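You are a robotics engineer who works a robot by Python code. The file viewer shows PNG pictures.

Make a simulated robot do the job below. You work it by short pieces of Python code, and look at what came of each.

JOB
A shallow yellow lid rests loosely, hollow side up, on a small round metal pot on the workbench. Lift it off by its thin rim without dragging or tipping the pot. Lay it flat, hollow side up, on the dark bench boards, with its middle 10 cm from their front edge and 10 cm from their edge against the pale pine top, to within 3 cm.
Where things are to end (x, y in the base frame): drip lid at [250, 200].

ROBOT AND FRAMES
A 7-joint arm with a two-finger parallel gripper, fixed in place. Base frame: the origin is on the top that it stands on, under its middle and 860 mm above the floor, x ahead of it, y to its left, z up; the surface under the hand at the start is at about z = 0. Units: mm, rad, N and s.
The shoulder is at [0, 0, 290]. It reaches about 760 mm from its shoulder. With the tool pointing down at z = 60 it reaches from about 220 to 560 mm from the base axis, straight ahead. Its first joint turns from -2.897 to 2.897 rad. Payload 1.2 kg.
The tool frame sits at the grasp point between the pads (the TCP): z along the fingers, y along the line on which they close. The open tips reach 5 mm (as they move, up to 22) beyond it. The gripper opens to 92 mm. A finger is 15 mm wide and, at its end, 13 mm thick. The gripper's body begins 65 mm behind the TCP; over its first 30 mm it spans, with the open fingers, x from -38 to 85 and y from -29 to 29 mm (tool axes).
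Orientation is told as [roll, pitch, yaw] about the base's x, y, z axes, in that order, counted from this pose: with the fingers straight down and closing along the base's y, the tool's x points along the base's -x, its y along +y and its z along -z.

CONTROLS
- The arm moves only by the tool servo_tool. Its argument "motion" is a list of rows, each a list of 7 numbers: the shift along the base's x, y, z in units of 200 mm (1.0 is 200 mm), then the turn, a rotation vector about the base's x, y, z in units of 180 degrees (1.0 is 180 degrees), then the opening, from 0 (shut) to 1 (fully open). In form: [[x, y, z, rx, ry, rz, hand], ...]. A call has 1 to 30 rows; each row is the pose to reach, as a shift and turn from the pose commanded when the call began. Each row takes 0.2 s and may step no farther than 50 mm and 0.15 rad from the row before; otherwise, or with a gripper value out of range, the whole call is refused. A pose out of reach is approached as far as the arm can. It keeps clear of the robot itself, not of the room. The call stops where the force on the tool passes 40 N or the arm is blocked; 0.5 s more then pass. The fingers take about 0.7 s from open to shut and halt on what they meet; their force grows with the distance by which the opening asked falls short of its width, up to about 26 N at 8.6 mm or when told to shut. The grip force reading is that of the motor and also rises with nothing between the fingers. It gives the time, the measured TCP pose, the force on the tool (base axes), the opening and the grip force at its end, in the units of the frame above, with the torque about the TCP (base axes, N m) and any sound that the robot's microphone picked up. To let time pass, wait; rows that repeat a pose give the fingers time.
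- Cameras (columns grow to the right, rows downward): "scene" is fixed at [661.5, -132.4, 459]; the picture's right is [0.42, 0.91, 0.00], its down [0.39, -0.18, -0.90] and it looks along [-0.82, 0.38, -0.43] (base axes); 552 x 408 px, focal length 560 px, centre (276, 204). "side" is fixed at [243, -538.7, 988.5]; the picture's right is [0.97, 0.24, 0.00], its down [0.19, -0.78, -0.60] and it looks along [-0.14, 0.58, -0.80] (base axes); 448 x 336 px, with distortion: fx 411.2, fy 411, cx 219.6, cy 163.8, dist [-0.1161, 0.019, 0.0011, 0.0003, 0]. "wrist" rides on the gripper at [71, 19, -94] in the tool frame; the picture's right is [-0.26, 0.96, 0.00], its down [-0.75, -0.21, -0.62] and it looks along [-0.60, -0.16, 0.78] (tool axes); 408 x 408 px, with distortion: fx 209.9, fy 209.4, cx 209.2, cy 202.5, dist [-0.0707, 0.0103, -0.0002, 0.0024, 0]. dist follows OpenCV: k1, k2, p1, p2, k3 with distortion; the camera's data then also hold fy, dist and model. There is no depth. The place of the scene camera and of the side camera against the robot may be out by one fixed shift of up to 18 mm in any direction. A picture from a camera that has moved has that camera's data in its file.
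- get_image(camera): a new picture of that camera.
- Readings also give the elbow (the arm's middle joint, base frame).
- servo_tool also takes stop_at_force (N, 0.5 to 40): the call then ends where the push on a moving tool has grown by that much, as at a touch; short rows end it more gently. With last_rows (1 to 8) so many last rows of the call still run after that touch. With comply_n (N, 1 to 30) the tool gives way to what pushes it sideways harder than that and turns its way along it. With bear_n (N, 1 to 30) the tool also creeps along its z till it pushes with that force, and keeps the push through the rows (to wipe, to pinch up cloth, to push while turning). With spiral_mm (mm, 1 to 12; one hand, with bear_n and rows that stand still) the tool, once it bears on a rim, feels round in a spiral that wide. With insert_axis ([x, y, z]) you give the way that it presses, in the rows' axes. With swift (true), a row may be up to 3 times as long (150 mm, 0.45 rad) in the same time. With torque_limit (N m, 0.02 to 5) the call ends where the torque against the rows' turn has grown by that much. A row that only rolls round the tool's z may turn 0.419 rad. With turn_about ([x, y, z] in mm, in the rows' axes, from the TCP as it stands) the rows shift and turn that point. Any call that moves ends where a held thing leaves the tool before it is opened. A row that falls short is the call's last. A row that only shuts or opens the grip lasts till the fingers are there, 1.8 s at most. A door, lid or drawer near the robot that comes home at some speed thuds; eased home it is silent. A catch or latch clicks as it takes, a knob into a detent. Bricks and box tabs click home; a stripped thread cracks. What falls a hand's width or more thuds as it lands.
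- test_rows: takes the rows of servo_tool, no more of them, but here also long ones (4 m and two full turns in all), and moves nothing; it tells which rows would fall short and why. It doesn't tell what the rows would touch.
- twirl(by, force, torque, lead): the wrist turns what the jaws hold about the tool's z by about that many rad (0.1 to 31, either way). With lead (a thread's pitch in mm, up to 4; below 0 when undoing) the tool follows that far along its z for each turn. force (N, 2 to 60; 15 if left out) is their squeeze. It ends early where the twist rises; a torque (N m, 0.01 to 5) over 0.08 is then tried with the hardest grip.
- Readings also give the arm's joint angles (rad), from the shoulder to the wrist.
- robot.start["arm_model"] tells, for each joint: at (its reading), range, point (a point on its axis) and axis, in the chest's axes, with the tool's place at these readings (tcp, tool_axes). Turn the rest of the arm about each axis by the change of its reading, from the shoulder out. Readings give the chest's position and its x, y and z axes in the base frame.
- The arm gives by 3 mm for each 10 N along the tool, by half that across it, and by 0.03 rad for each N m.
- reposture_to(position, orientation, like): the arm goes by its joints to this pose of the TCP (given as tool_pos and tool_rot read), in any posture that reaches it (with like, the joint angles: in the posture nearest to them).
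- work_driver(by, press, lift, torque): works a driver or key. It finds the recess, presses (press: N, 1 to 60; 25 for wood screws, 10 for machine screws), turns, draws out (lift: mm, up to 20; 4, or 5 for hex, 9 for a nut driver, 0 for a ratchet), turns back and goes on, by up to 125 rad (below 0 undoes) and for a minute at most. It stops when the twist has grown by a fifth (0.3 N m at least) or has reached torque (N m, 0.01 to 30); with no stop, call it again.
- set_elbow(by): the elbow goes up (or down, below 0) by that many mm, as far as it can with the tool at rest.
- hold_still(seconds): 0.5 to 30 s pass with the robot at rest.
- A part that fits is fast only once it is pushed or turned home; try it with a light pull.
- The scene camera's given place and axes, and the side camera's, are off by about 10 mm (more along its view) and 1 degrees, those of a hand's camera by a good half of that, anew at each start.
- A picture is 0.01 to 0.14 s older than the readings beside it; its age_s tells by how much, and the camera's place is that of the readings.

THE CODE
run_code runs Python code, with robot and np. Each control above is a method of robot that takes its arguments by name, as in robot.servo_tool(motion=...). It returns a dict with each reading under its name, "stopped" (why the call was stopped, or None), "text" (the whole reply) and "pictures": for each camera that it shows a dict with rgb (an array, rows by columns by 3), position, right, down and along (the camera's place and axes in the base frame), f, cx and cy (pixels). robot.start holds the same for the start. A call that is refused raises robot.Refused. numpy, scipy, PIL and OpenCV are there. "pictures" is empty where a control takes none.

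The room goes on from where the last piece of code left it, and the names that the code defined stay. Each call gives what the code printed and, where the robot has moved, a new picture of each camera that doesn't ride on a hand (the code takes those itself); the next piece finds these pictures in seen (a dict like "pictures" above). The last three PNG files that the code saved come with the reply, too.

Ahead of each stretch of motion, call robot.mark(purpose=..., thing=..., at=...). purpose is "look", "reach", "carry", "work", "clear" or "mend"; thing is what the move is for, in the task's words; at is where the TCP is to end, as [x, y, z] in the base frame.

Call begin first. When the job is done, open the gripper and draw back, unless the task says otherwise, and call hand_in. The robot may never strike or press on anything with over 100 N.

Request:
begin()

```text
The code runs in /workdir/runs/start0.
time: 0.0
tool_pos: [193.7, 341.8, 305.9]
tool_rot: [0.001, 0.0, 0.003]
ft_force: [0.0, -0.2, 0.7]
ft_torque: [-0.03, -0.04, -0.01]
gripper_width: 92.0
finger_force: 0.1
joint angles: [-1.068, 0.346, -0.019, 1.524, -0.024, 1.272, 1.075]
elbow: [62.1, 113.8, 553.9]
chest position: [1.0, -0.2, 290.4]
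chest axes: [[1.0, -0.0002, 0.0], [0.0002, 1.0, 0.0], [0.0, 0.0, 1.0]]
at 0 s; pictures: scene, side
```

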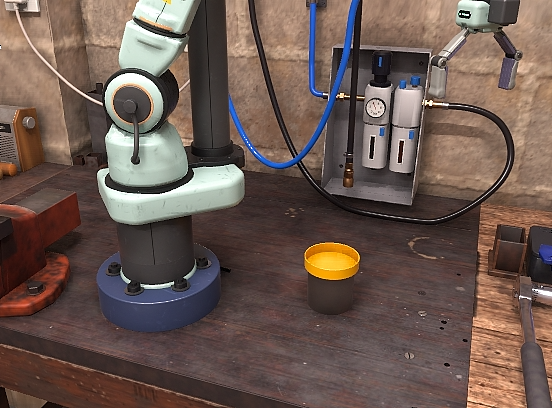

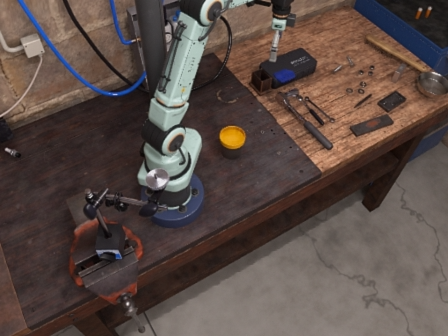

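```python
from PIL import Image
import cv2
print(robot.start.keys())
print(robot.start['arm_model'])
P={}
for c in ['scene','side','wrist']:
    r=robot.get_image(camera=c)
    p=r['pictures'][c]; P[c]=p
    print(c,{k:v for k,v in p.items() if k!='rgb'})
def up(p,name,box=None,s=3):
    im=Image.fromarray(np.asarray(p['rgb']).astype('uint8'))
    if box: im=im.crop(box)
    im.resize((im.width*s,im.height*s),Image.BICUBIC).save(name)
up(P['scene'],'a.png',(280,220,390,330),8)
up(P['side'],'b.png',(200,110,265,175),12)
up(P['wrist'],'c.png',None,2)
```

```text
dict_keys(['stopped', 'text', 'time', 'tool_pos', 'tool_rot', 'ft_force', 'ft_torque', 'gripper_width', 'finger_force', 'joint angles', 'elbow', 'chest position', 'chest axes', 'pictures', 'arm_model'])
{'at': [-1.06884, 0.34645, -0.0185, 1.52297, -0.02374, 1.27252, 1.07442], 'range': [[-2.86234, 2.86234], [-1.46608, 2.05949], [-2.56563, 2.56563], [0.03491, 2.56563], [-1.46608, 1.46608], [-2.00713, 2.00713], [-3.00197, 3.00197]], 'point': [[0.0, 0.0, -100.0], [0.0, 0.0, 0.0], [14.2, 25.9, 81.9], [61.4, 110.8, 262.6], [168.5, 297.5, 227.8], [193.1, 342.9, 211.9], [193.0, 342.9, 141.9]], 'axis': [[0.0, 0.0, -1.0], [-0.8766, 0.4812, 0.0], [0.1634, 0.2976, 0.9406], [-0.8681, 0.4964, -0.0063], [-0.1408, -0.2583, -0.9557], [-0.8791, 0.4767, 0.0007], [-0.0007, 0.0, -1.0]], 'slides': [False, False, False, False, False, False, False], 'tcp': [192.9, 342.9, 15.9], 'tool_axes': [[-1.0, 0.0005, 0.0007], [0.0005, 1.0, 0.0], [-0.0007, 0.0, -1.0]]}
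scene {'position': array([ 661.5, -132.4,  459. ]), 'right': array([0.4213, 0.9069, 0.    ]), 'down': array([ 0.3863, -0.1795, -0.9047]), 'along': array([-0.8205,  0.3812, -0.426 ]), 'f': 560.5, 'cx': 276.0, 'cy': 204.0, 'age_s': 0.095}
side {'position': array([ 243. , -538.7,  988.5]), 'right': array([0.9704, 0.2414, 0.    ]), 'down': array([ 0.1937, -0.779 , -0.5963]), 'along': array([-0.1439,  0.5787, -0.8027]), 'f': 411.2, 'cx': 219.6, 'cy': 163.8, 'fy': 411.0, 'dist': array([-0.1161,  0.019 ,  0.0011,  0.0003,  0.    ]), 'model': 'radial', 'age_s': 0.102}
wrist {'position': array([124.3, 361.5, 400.4]), 'right': array([2.618e-01, 9.651e-01, 6.000e-04]), 'down': array([ 0.753 , -0.2047,  0.6254]), 'along': array([ 0.6037, -0.1632, -0.7804]), 'f': 209.9, 'cx': 209.2, 'cy': 202.5, 'fy': 209.4, 'dist': array([-0.0707,  0.0103, -0.0002,  0.0024,  0.    ]), 'model': 'radial', 'age_s': 0.025}
at 0 s; pictures: a.png, b.png, c.png
```

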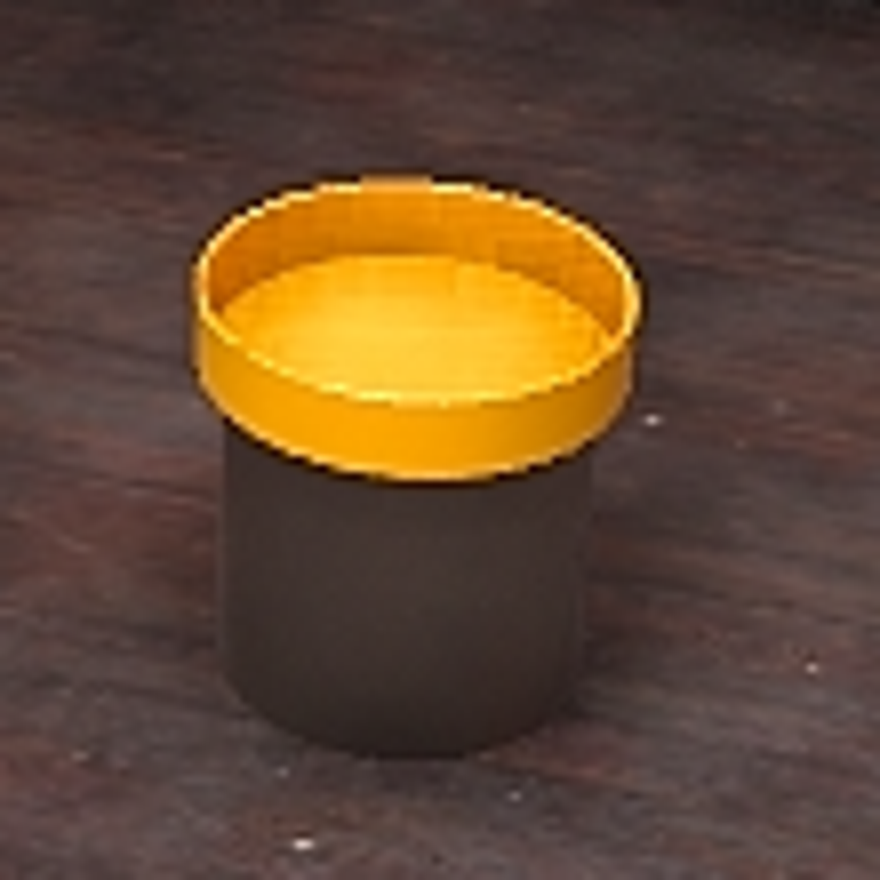

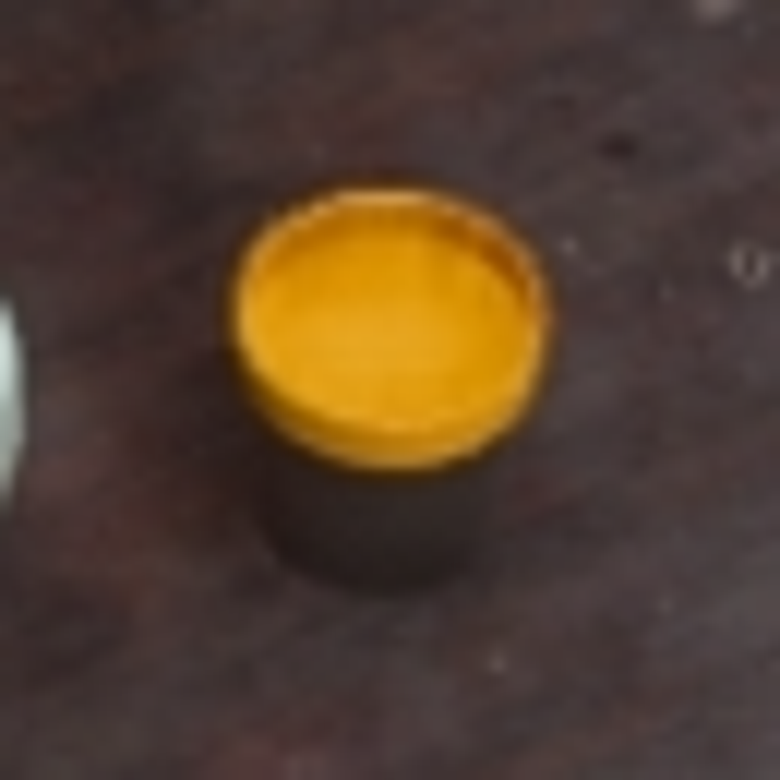

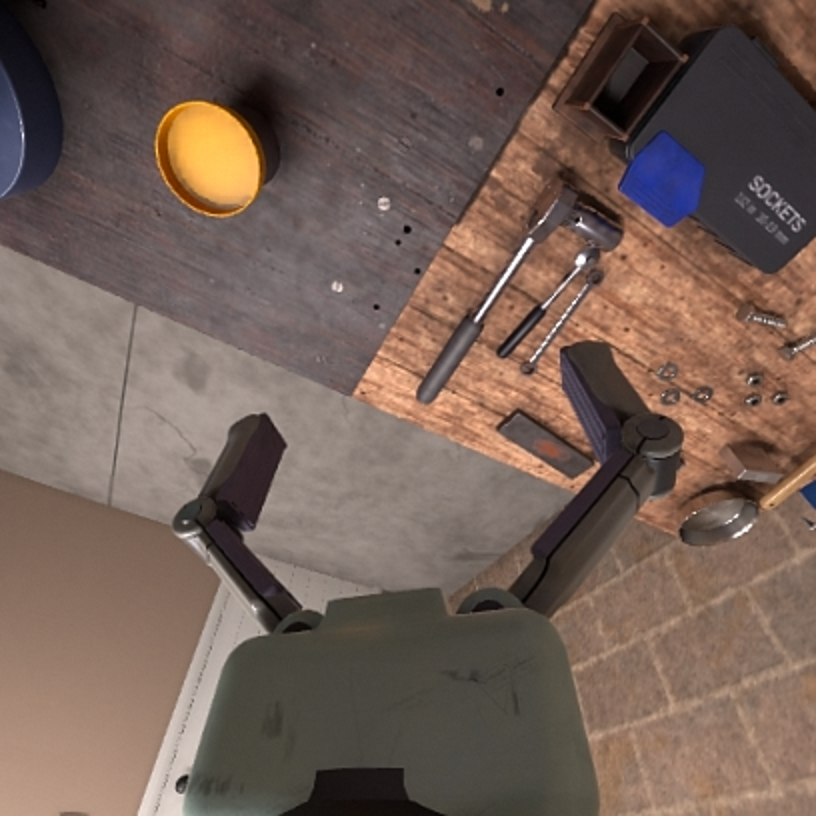

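```python
def Kd(p):
    K=np.array([[p['f'],0,p['cx']],[0,p.get('fy',p['f']),p['cy']],[0,0,1.]])
    return K,np.array(p.get('dist',np.zeros(5)),float)
def Rm(p): return np.array([p['right'],p['down'],p['along']],float)
def ray(p,uv):
    K,d=Kd(p)
    n=cv2.undistortPoints(np.array(uv,float).reshape(-1,1,2),K,d).reshape(-1,2)
    v=np.c_[n,np.ones(len(n))]@Rm(p)
    return v/np.linalg.norm(v,axis=1,keepdims=True)
def onz(p,uv,z=0):
    v=ray(p,uv);o=np.array(p['position'])
    return o+v*((z-o[2])/v[:,2])[:,None]
def proj(p,X):
    K,d=Kd(p)
    c=(np.array(X,float).reshape(-1,3)-p['position'])@Rm(p).T
    return cv2.projectPoints(c,np.zeros(3),np.zeros(3),K,d)[0].reshape(-1,2)
def tri(obs):
    A=np.zeros((3,3));b=np.zeros(3)
    for p,uv in obs:
        v=ray(p,uv)[0];M=np.eye(3)-np.outer(v,v);A+=M;b+=M@p['position']
    X=np.linalg.solve(A,b)
    return X,[np.round(proj(p,X)[0]-uv,1) for p,uv in obs]
np.set_printoptions(precision=2,suppress=True)
s=(280+418/8-.5,220+292/8-.5); d=(200+392/12-.5,110+314/12-.5); w=(210/2-.5,158/2-.5)
print(tri([(P['scene'],s),(P['side'],d)]))
print(tri([(P['scene'],s),(P['wrist'],w)]))
print(tri([(P['side'],d),(P['wrist'],w)]))
print(tri([(P['scene'],s),(P['side'],d),(P['wrist'],w)]))
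print('corner wrist',onz(P['wrist'],[(176,197.5),(0,122),(68,151),(298,0),(225,113),(290,241)]))
print('side',onz(P['side'],[(323,173),(224,65),(150,272),(448,101)]))
print('scene',onz(P['scene'],[(480,207),(468,405),(0,328),(270,400)]))
print('pot bottom front',onz(P['scene'],[(280+402/8,220+758/8)]))
up(P['scene'],'a.png',None,2)
up(P['side'],'b.png',None,3)
up(P['wrist'],'c.png',(60,30,160,130),8)
```

```text
(array([ 89.93, 222.84,  70.75]), [array([ 3.5, -3.4]), array([-0.5,  2.2])])
(array([119.6 , 207.36,  81.36]), [array([5.1, 2.4]), array([-5.7, -2.2])])
(array([108.67, 215.67,  91.21]), [array([5.5, 0.7]), array([ -7.8, -12.1])])
(array([108.33, 212.17,  83.81]), [array([ 4. , -3.9]), array([5. , 3.2]), array([ -7.8, -12.1])])
corner wrist [[398.2  204.75   0.  ]
 [125.55 -72.     0.  ]
 [221.01  26.13   0.  ]
 [106.99 497.57   0.  ]
 [237.66 360.94   0.  ]
 [634.23 466.41   0.  ]]
side [[ 371.67  215.1     0.  ]
 [ -27.86  617.57    0.  ]
 [ -22.76 -199.26    0.  ]
 [ 782.44  638.17    0.  ]]
scene [[ -47.06  624.34    0.  ]
 [ 332.65  251.4    -0.  ]
 [ -29.4  -209.43    0.  ]
 [ 234.92   58.48    0.  ]]
pot bottom front [[127.64 196.62   0.  ]]
at 0 s; pictures: a.png, b.png, c.png
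```

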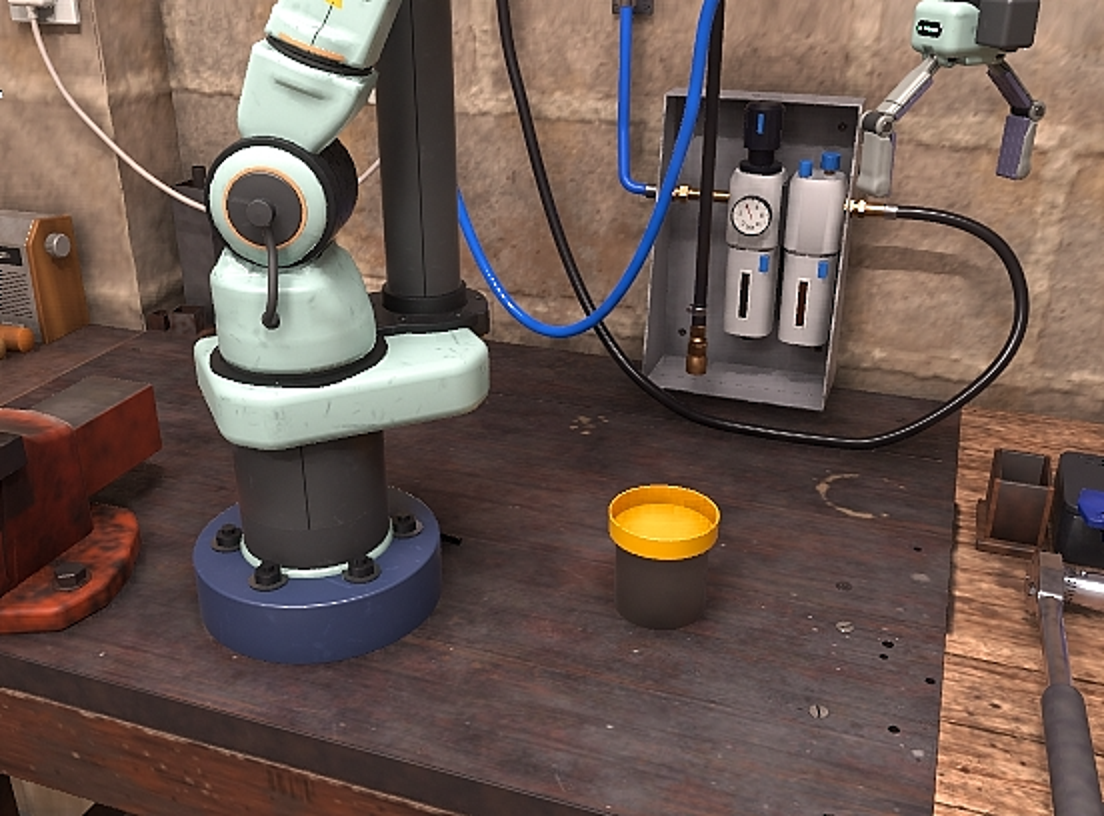

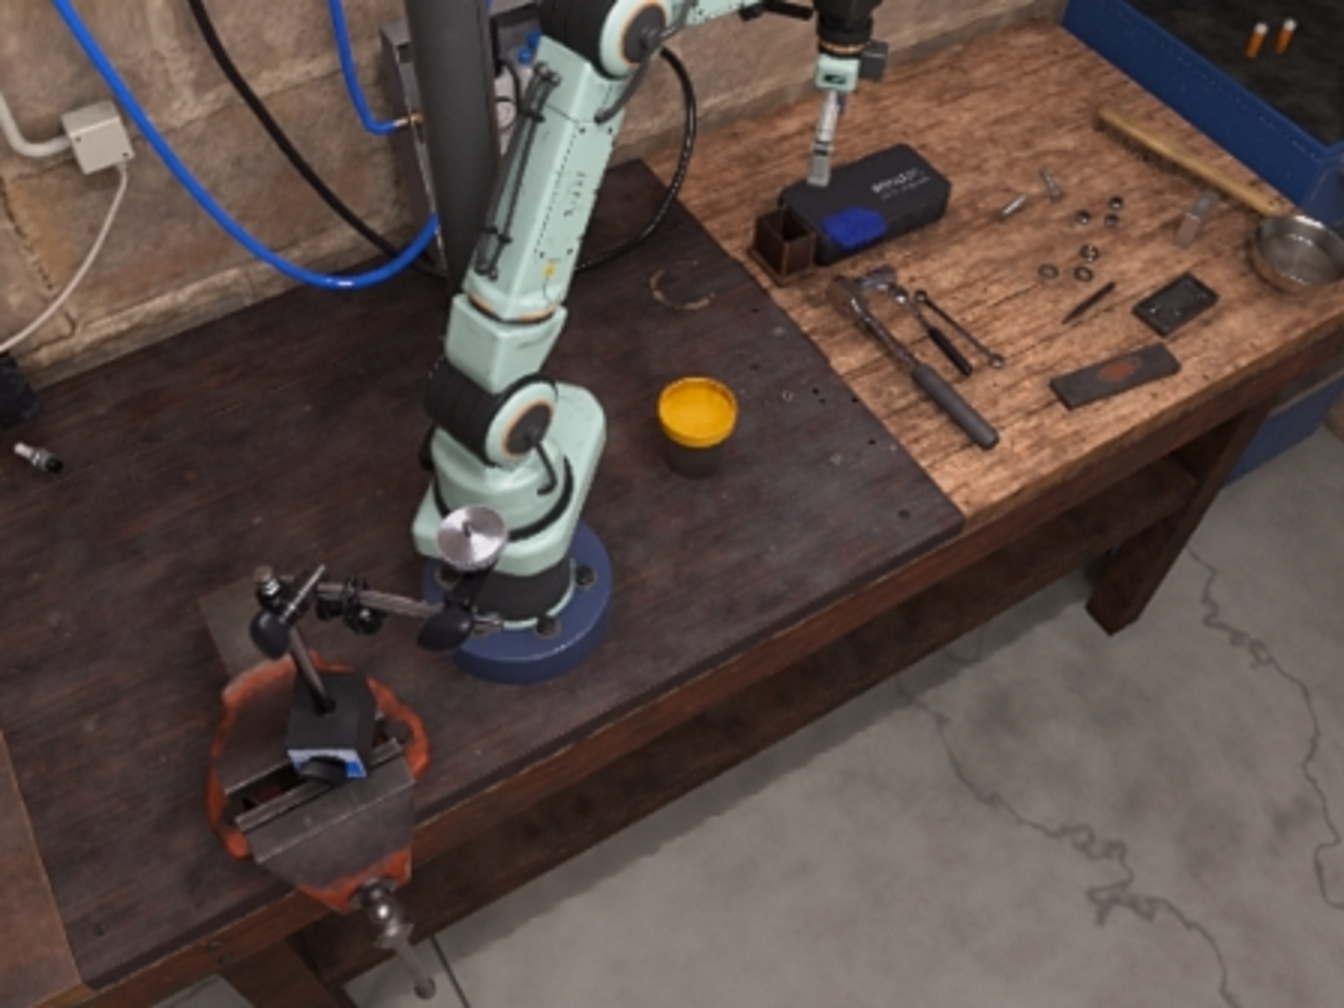

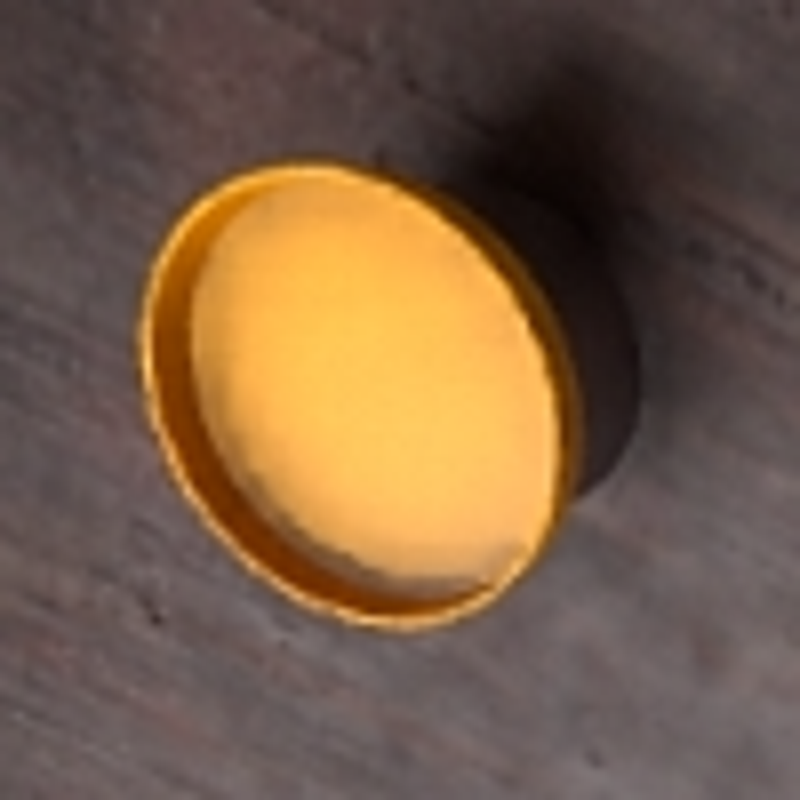

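```python
def avg(c,n=4):
    ps=[robot.get_image(camera=c)['pictures'][c] for i in range(n)]
    p=dict(ps[-1]);p['rgb']=np.mean([np.asarray(q['rgb'],float) for q in ps],0)
    return p
for c in P: P[c]=avg(c)
up(P['scene'],'a.png',(420,0,540,110),9)
up(P['wrist'],'b.png',(80,160,350,290),5)
up(P['scene'],'c.png',(85,200,235,340),7)
```

```text
at 0 s; pictures: a.png, b.png, c.png
```

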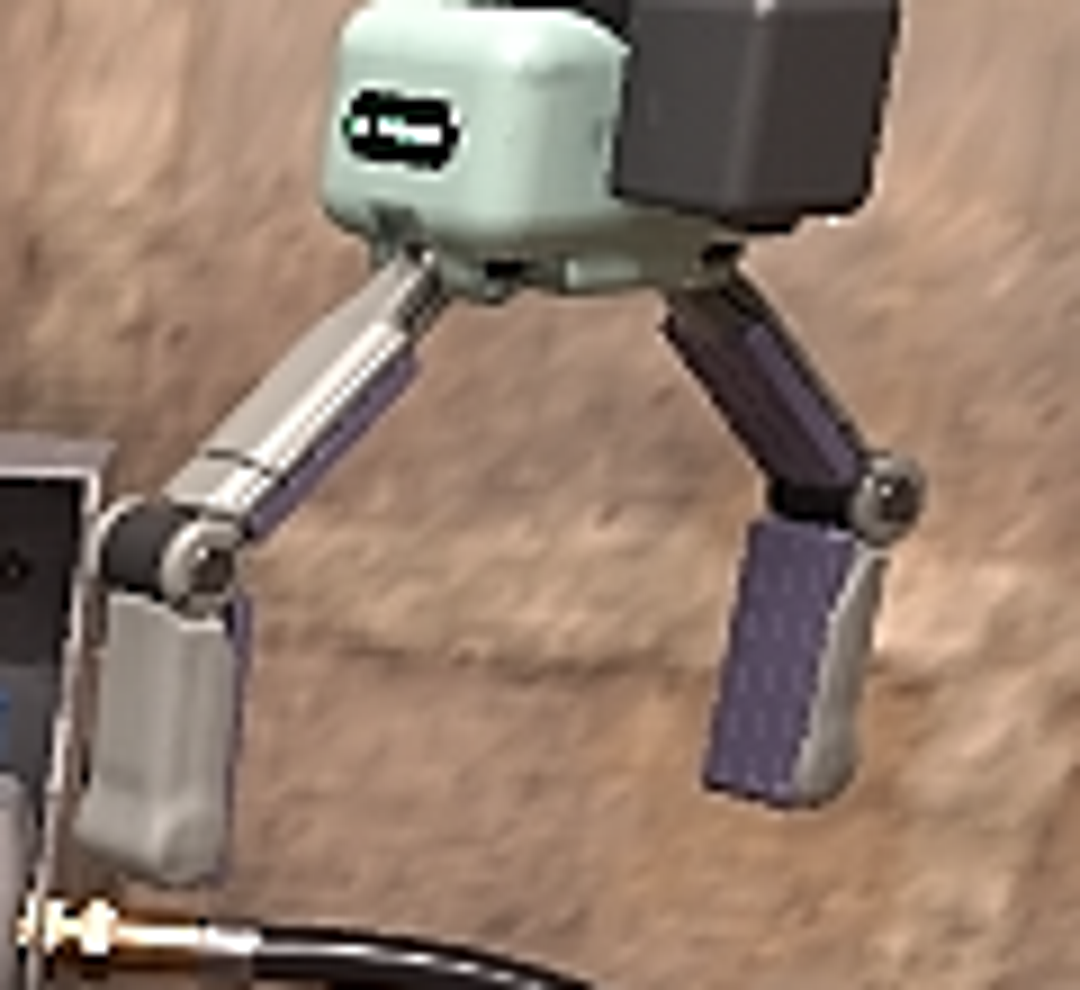

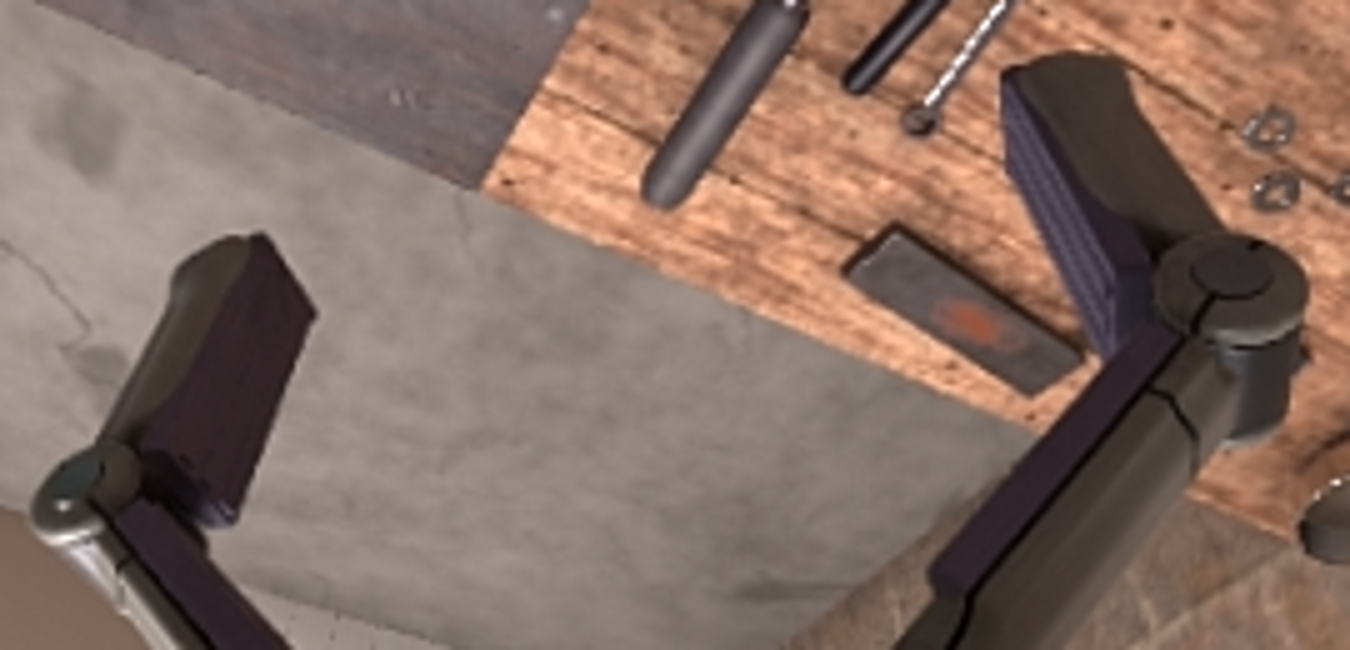

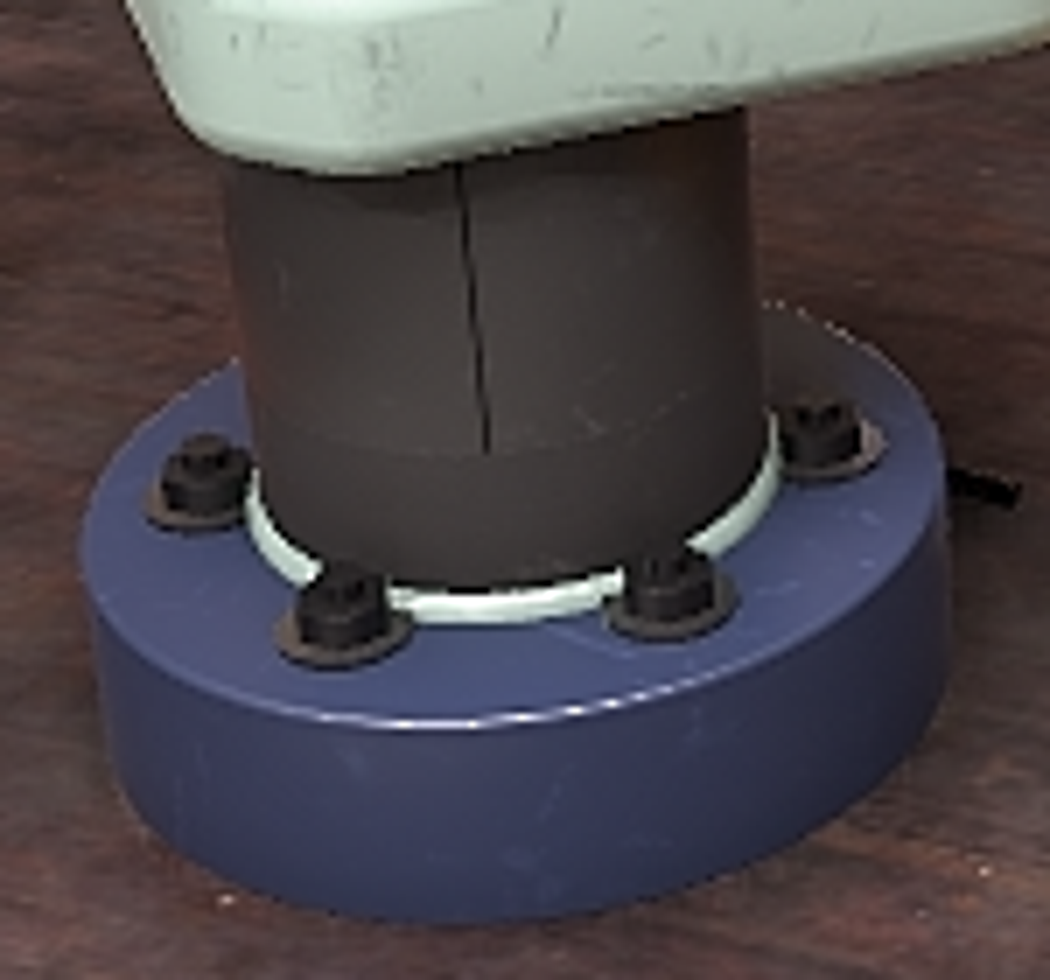

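```python
from scipy.optimize import least_squares
from scipy.spatial.transform import Rotation as Ro
R0=np.diag([-1.,1,-1])
def toolR(rpy): return Ro.from_euler('xyz',rpy).as_matrix()@R0
T0=(np.array(robot.start['tool_pos']),toolR(robot.start['tool_rot']))
def adj(p,x,Rt=np.eye(3)):
    q=dict(p);dR=Ro.from_rotvec(Rt@x[3:6]).as_matrix()
    q['position']=np.array(p['position'])+Rt@x[:3]
    for k in ('right','down','along'): q[k]=dR@p[k]
    return q
def cr(o,s,pts): return np.array(o)+np.array(pts,float)/s
marks={'scene':dict(zip('ABCDEFGHI',cr((0,0),2,[(843,627),(819,711),(887,644),(884,657),(930,681),(893,729),(917,549),(920,577),(917,753)]))),
'wrist':dict(zip('ABCDEFGHJ',cr((0,0),2,[(384,203.5),(337,286.5),(407.5,229.5),(398.5,242.5),(417.5,271),(376.5,307),(499.5,91.5),(476,143),(352,396)]))),
'side':dict(zip('ACDEFGJ',cr((0,0),3,[(787,396),(817,389),(822,400),(853,402),(871,441),(782,326),(967,520)])))}
marks['wrist']['I']=cr((80,160),5,(555,15))
rim={'scene':cr((280,220),8,[(201,285),(230,228),(300,195),(400,184),(500,196),(580,228),(636,295),(600,355),(520,392),(430,402),(330,389),(240,345)]),
'wrist':cr((60,30),8,[(147,350),(175,240),(240,182),(310,170),(400,190),(490,268),(545,360),(560,450),(540,545),(480,603),(400,625),(300,597),(210,520),(165,440)]),
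'side':cr((200,110),12,[(243,310),(280,230),(385,196),(490,228),(541,315),(500,400),(395,434),(285,395)])}
base_top=cr((85,200),7,[(82,545),(110,445),(190,385),(140,645),(250,702),(430,725),(600,707),(750,660),(880,578),(943,470),(900,375),(810,315)])
base_bot=cr((85,200),7,[(130,775),(200,850),(320,903),(470,922),(640,900),(790,840),(900,750)])
# pad tip corners (tool x,y,z)
tips={'scene':[((7.5,46,5),cr((420,0),9,(703,787))),((-7.5,46,5),cr((420,0),9,(783,808))),((-7.5,-46,5),cr((420,0),9,(225,880)))],
'wrist':[((7.5,-46,5),cr((80,160),5,(265,232))),((-7.5,-46,5),cr((80,160),5,(319,314))),((7.5,46,5),cr((80,160),5,(1002,70))),((-7.5,46,5),cr((80,160),5,(1005,168)))]}
names='ABCDEFGHIJ'
def circ_res(p,uv,c,r):
    X=onz(p,uv,c[2]);d=X-c;d/=np.linalg.norm(d,axis=1,keepdims=True)
    Y=c+d*r;t=np.c_[-d[:,1],d[:,0],0*d[:,0]]
    a=proj(p,Y);b=proj(p,Y+t*.5)-a;b/=np.linalg.norm(b,axis=1,keepdims=True)
    e=uv-a
    return e[:,0]*b[:,1]-e[:,1]*b[:,0]
def cams(x): return {'scene':adj(P['scene'],x[0:6]),'side':adj(P['side'],x[6:12]),'wrist':adj(P['wrist'],x[12:18],T0[1])}
def res(x):
    C=cams(x);r=[x[0:3]/13,x[3:6]/.015,x[6:9]/13,x[9:12]/.015,x[12:15]/5,x[15:18]/.009]
    M=dict(zip(names,np.c_[x[24:44].reshape(-1,2),np.zeros(10)]))
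    for c in C:
        for k,uv in marks[c].items(): r.append((proj(C[c],M[k])[0]-uv)/.5)
        r.append(circ_res(C[c],rim[c],x[18:21],x[21])/.4)
        for t,uv in tips.get(c,[]): r.append((proj(C[c],T0[0]+T0[1]@np.array(t))[0]-uv)/(1 if c=='scene' else 2))
    r.append(circ_res(C['scene'],base_top,np.array([0,0,x[22]]),x[23])/.7)
    r.append(circ_res(C['scene'],base_bot,np.array([0,0,0.]),x[23])/.7)
    return np.concatenate(r)
x0=np.r_[np.zeros(18),108,212,83,36,45,80,np.array([onz(P['wrist'],marks['wrist'][k])[0,:2] for k in names]).ravel()]
sol=least_squares(res,x0,x_scale='jac',loss='soft_l1');x=sol.x
sd=np.sqrt(np.diag(np.linalg.inv(sol.jac.T@sol.jac)))
for i in range(3): print(x[6*i:6*i+3],np.degrees(x[6*i+3:6*i+6]))
print('lid',x[18:22],sd[18:22],'base',x[22:24],'corner',x[42:44]);print(np.round(sol.fun,1))
C=cams(x)
lb=cr((280,220),8,[(215,405),(300,458),(420,479),(540,460),(615,410)])
print('lid bottom',least_squares(lambda z:circ_res(C['scene'],lb,np.r_[x[18:20],z],x[21]+.8),[70]).x)
fl=cr((280,220),8,[(240,290),(310,263),(400,254),(500,266),(580,300)])
print('lid floor',least_squares(lambda z:circ_res(C['scene'],fl,np.r_[x[18:20],z],x[21]-.8),[70]).x)
pb=cr((280,220),8,[(228,680),(290,735),(400,758),(500,740),(570,685)])
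print('pot',least_squares(lambda z:circ_res(C['scene'],pb,np.r_[z[:2],0],z[2]),[108,212,30]).x)
```

```text
[19.57 -5.98 -1.8 ] [ 0.22  0.23 -0.15]
[15.86  0.   -0.39] [-0.55 -0.88  0.34]
[ 7.39  4.15 -3.07] [0.25 0.16 0.16]
lid [118.66 209.24  74.95  36.61] [0.95 0.7  0.56 0.16] base [43.3  84.22] corner [394.58 203.28]
[  1.5  -0.5  -0.1   0.3   0.3  -0.2   1.2   0.   -0.   -0.6  -1.    0.4
   1.5   0.8  -0.6   0.5   0.3   0.3   0.5  -0.2  -0.5   0.2   0.5   0.1
  -0.2  -0.4  -0.5  -0.1   0.   -0.2  -0.    0.   -0.1   0.1  -0.1   0.3
   0.2  -0.1   0.    0.5   0.4   0.4  -0.    1.6   0.6   0.   -0.3   0.4
  -0.7  -0.3  -0.1   0.    0.6   0.3   0.2   0.6  -0.8   2.    0.7   1.2
   1.   -0.7   0.2   1.3 -16.9  -9.9  -0.4  -1.7   0.7  -0.4  -0.2   0.2
   0.7  -0.1  -0.6  -0.   -0.5  -0.3   1.   -0.   -0.1  -0.2   0.4  -0.
   0.2   0.2   0.2  -0.2  -0.1   0.6   0.2   0.   -0.4   1.4   0.2  -0.4
   0.1   0.1  -0.3   0.1  -0.9   0.4  -0.4  -0.1  -0.9   0.1  -0.5  -0.2
  -0.2  -0.    0.4   0.    0.3  -0.1  -0.2  -0.2   0.4   0.3  -0.   -2.
  -0.2   0.2  -0.5  -0.3  -0.    0.1   0.1  -0.5   0.6  -0.    1.6   1.5
   0.2  -0.9  -1.   -0.4   0.6]
lid bottom [61.21]
lid floor [61.29]
pot [116.64 209.47  31.24]
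at 0 s; pictures: none, as the robot has not moved
```

```python
cmd={'p':T0[0].copy(),'yaw':0.003,'g':1.0}
def rows_to(p,yaw=None,g=None,n=8,hold=0):
    yaw=cmd['yaw'] if yaw is None else yaw; g=cmd['g'] if g is None else g
    rows=[]
    for i in range(1,n+1):
        t=i/n;s=t*t*(3-2*t)
        rows.append([*((np.array(p)-cmd['p'])*s/200),0,0,(yaw-cmd['yaw'])*s/np.pi,cmd['g']+(g-cmd['g'])*min(1,t*1.4)])
    return [[float(v) for v in r] for r in rows+[rows[-1]]*hold]
def go(p,yaw=None,g=None,n=8,hold=0,**k):
    r=robot.servo_tool(motion=rows_to(p,yaw,g,n,hold),**k)
    cmd['p']=np.array(p,float)
    if yaw is not None: cmd['yaw']=yaw
    if g is not None: cmd['g']=g
    print(r['text']);return r
yaw=-np.radians(30);u=np.array([-np.sin(yaw),np.cos(yaw),0])
G=np.array([118.3,209.3,0])+36.6*u
H=G+[0,0,122]
t=robot.test_rows(motion=rows_to(H,yaw,24/92,10));print(t['text'])
```

```text
every row is in reach
at 0 s; pictures: scene, side
```

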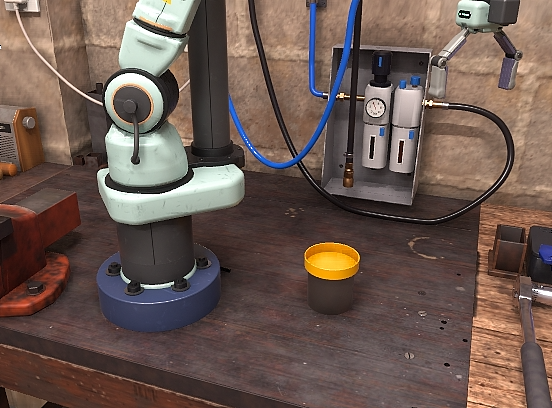

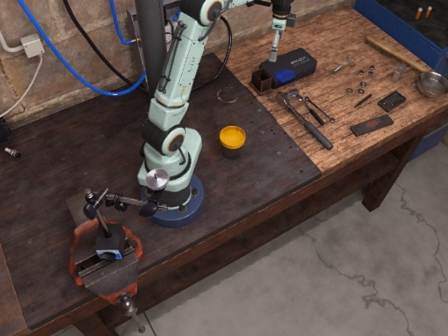

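```python
robot.mark(purpose='reach',thing='thin rim of the yellow lid',at=[float(G[0]),float(G[1]),88.])
r1=go(H,yaw,24/92,10)
P1={c:avg(c) for c in P}
r1=robot.get_image(camera='wrist');print(r1['text'])
up(P1['scene'],'a.png',(280,140,430,330),6)
up(P1['wrist'],'b.png',None,3)
```

```text
time: 2.6
tool_pos: [134.5, 241.1, 122.6]
tool_rot: [0.002, -0.002, -0.524]
ft_force: [-0.3, -1.3, -1.2]
ft_torque: [0.0, -0.01, -0.02]
gripper_width: 23.6
finger_force: 0.1
joint angles: [-1.004, 0.372, 0.068, 2.325, 0.028, 0.445, 1.581]
elbow: [68.8, 111.2, 549.7]
joints allow a turn about the tool's z of: [1.396, -4.538]
chest position: [1.0, -0.2, 290.4]
chest axes: [[1.0, 0.0, 0.0], [0.0, 1.0, 0.0], [0.0, 0.0, 1.0]]
taken
at 3 s; pictures: scene, side, a.png, b.png
```

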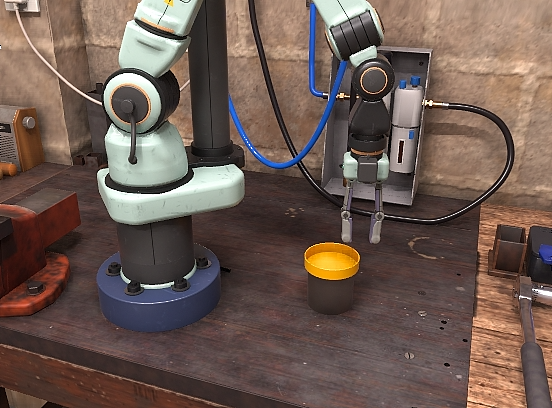

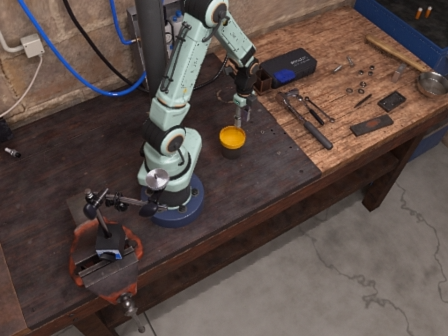

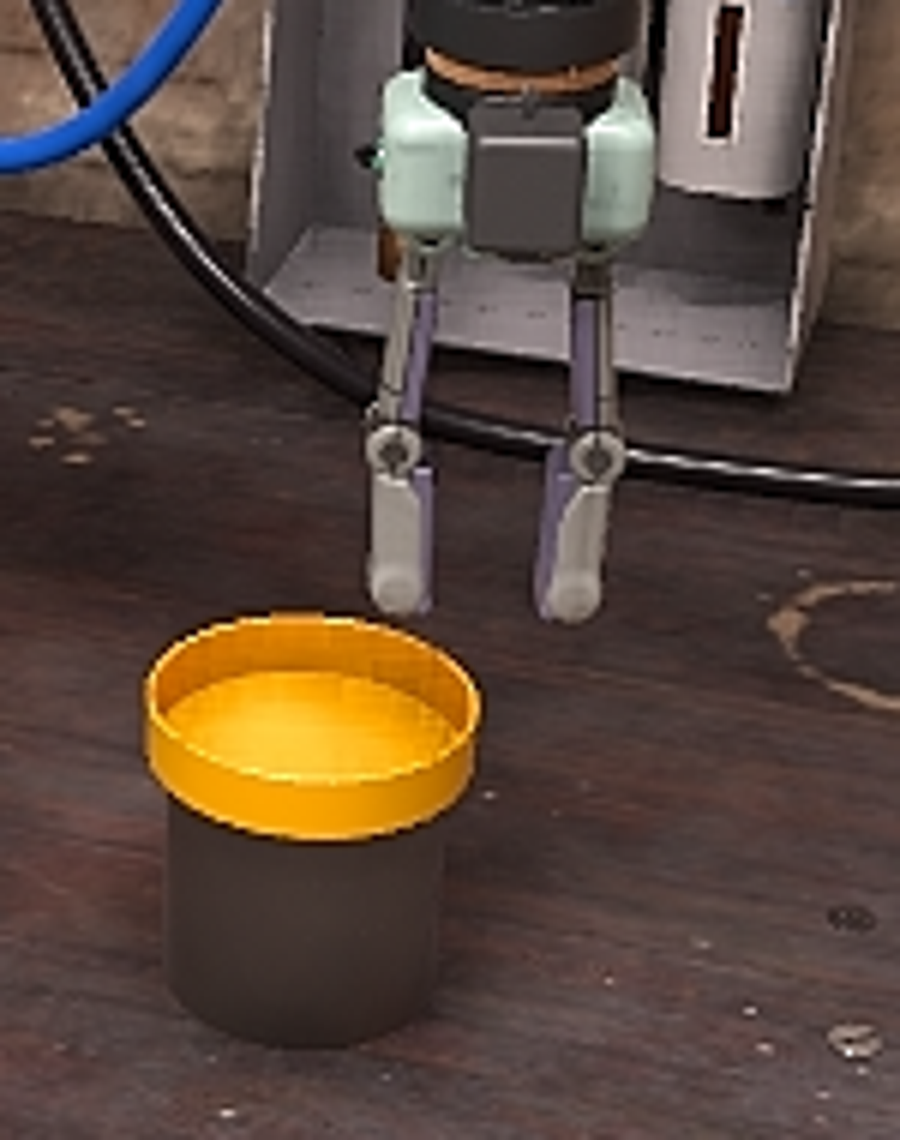

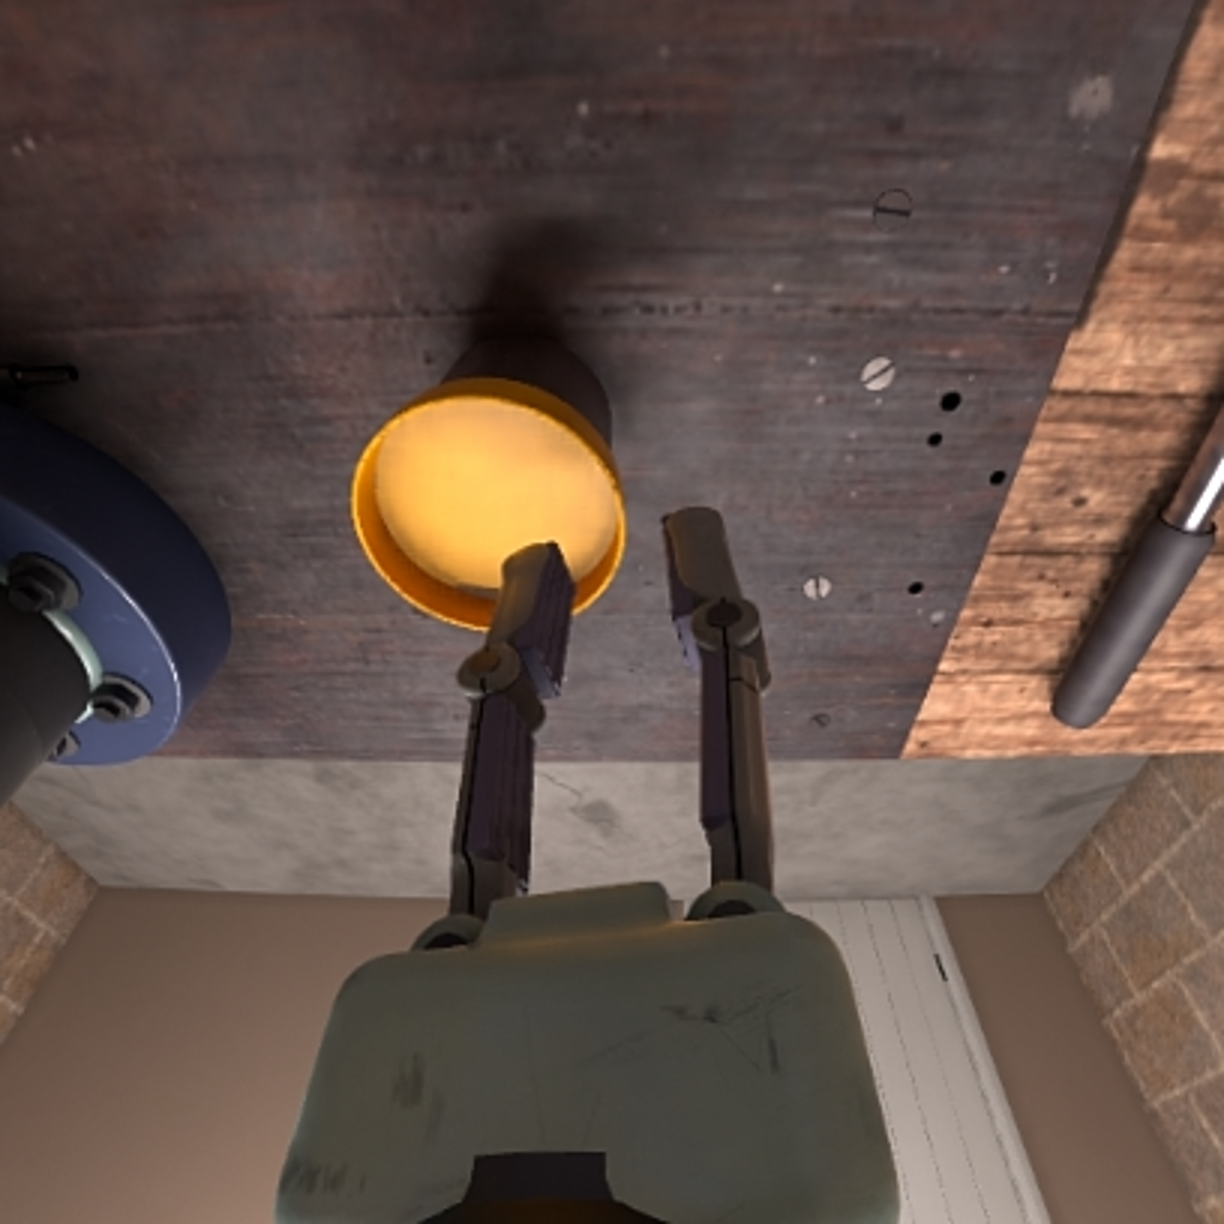

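```python
print({k:v for k,v in P1['wrist'].items() if k!='rgb'})
up(P1['wrist'],'a.png',(105,105,255,235),8)
up(P1['scene'],'b.png',(330,200,395,280),14)
```

```text
{'position': array([ 85.2, 293.6, 216.5]), 'right': array([0.71, 0.7 , 0.  ]), 'down': array([ 0.55, -0.56,  0.63]), 'along': array([ 0.44, -0.44, -0.78]), 'f': 209.9, 'cx': 209.2, 'cy': 202.5, 'fy': 209.4, 'dist': array([-0.07,  0.01, -0.  ,  0.  ,  0.  ]), 'model': 'radial', 'age_s': 0.052}
at 3 s; pictures: a.png, b.png
```

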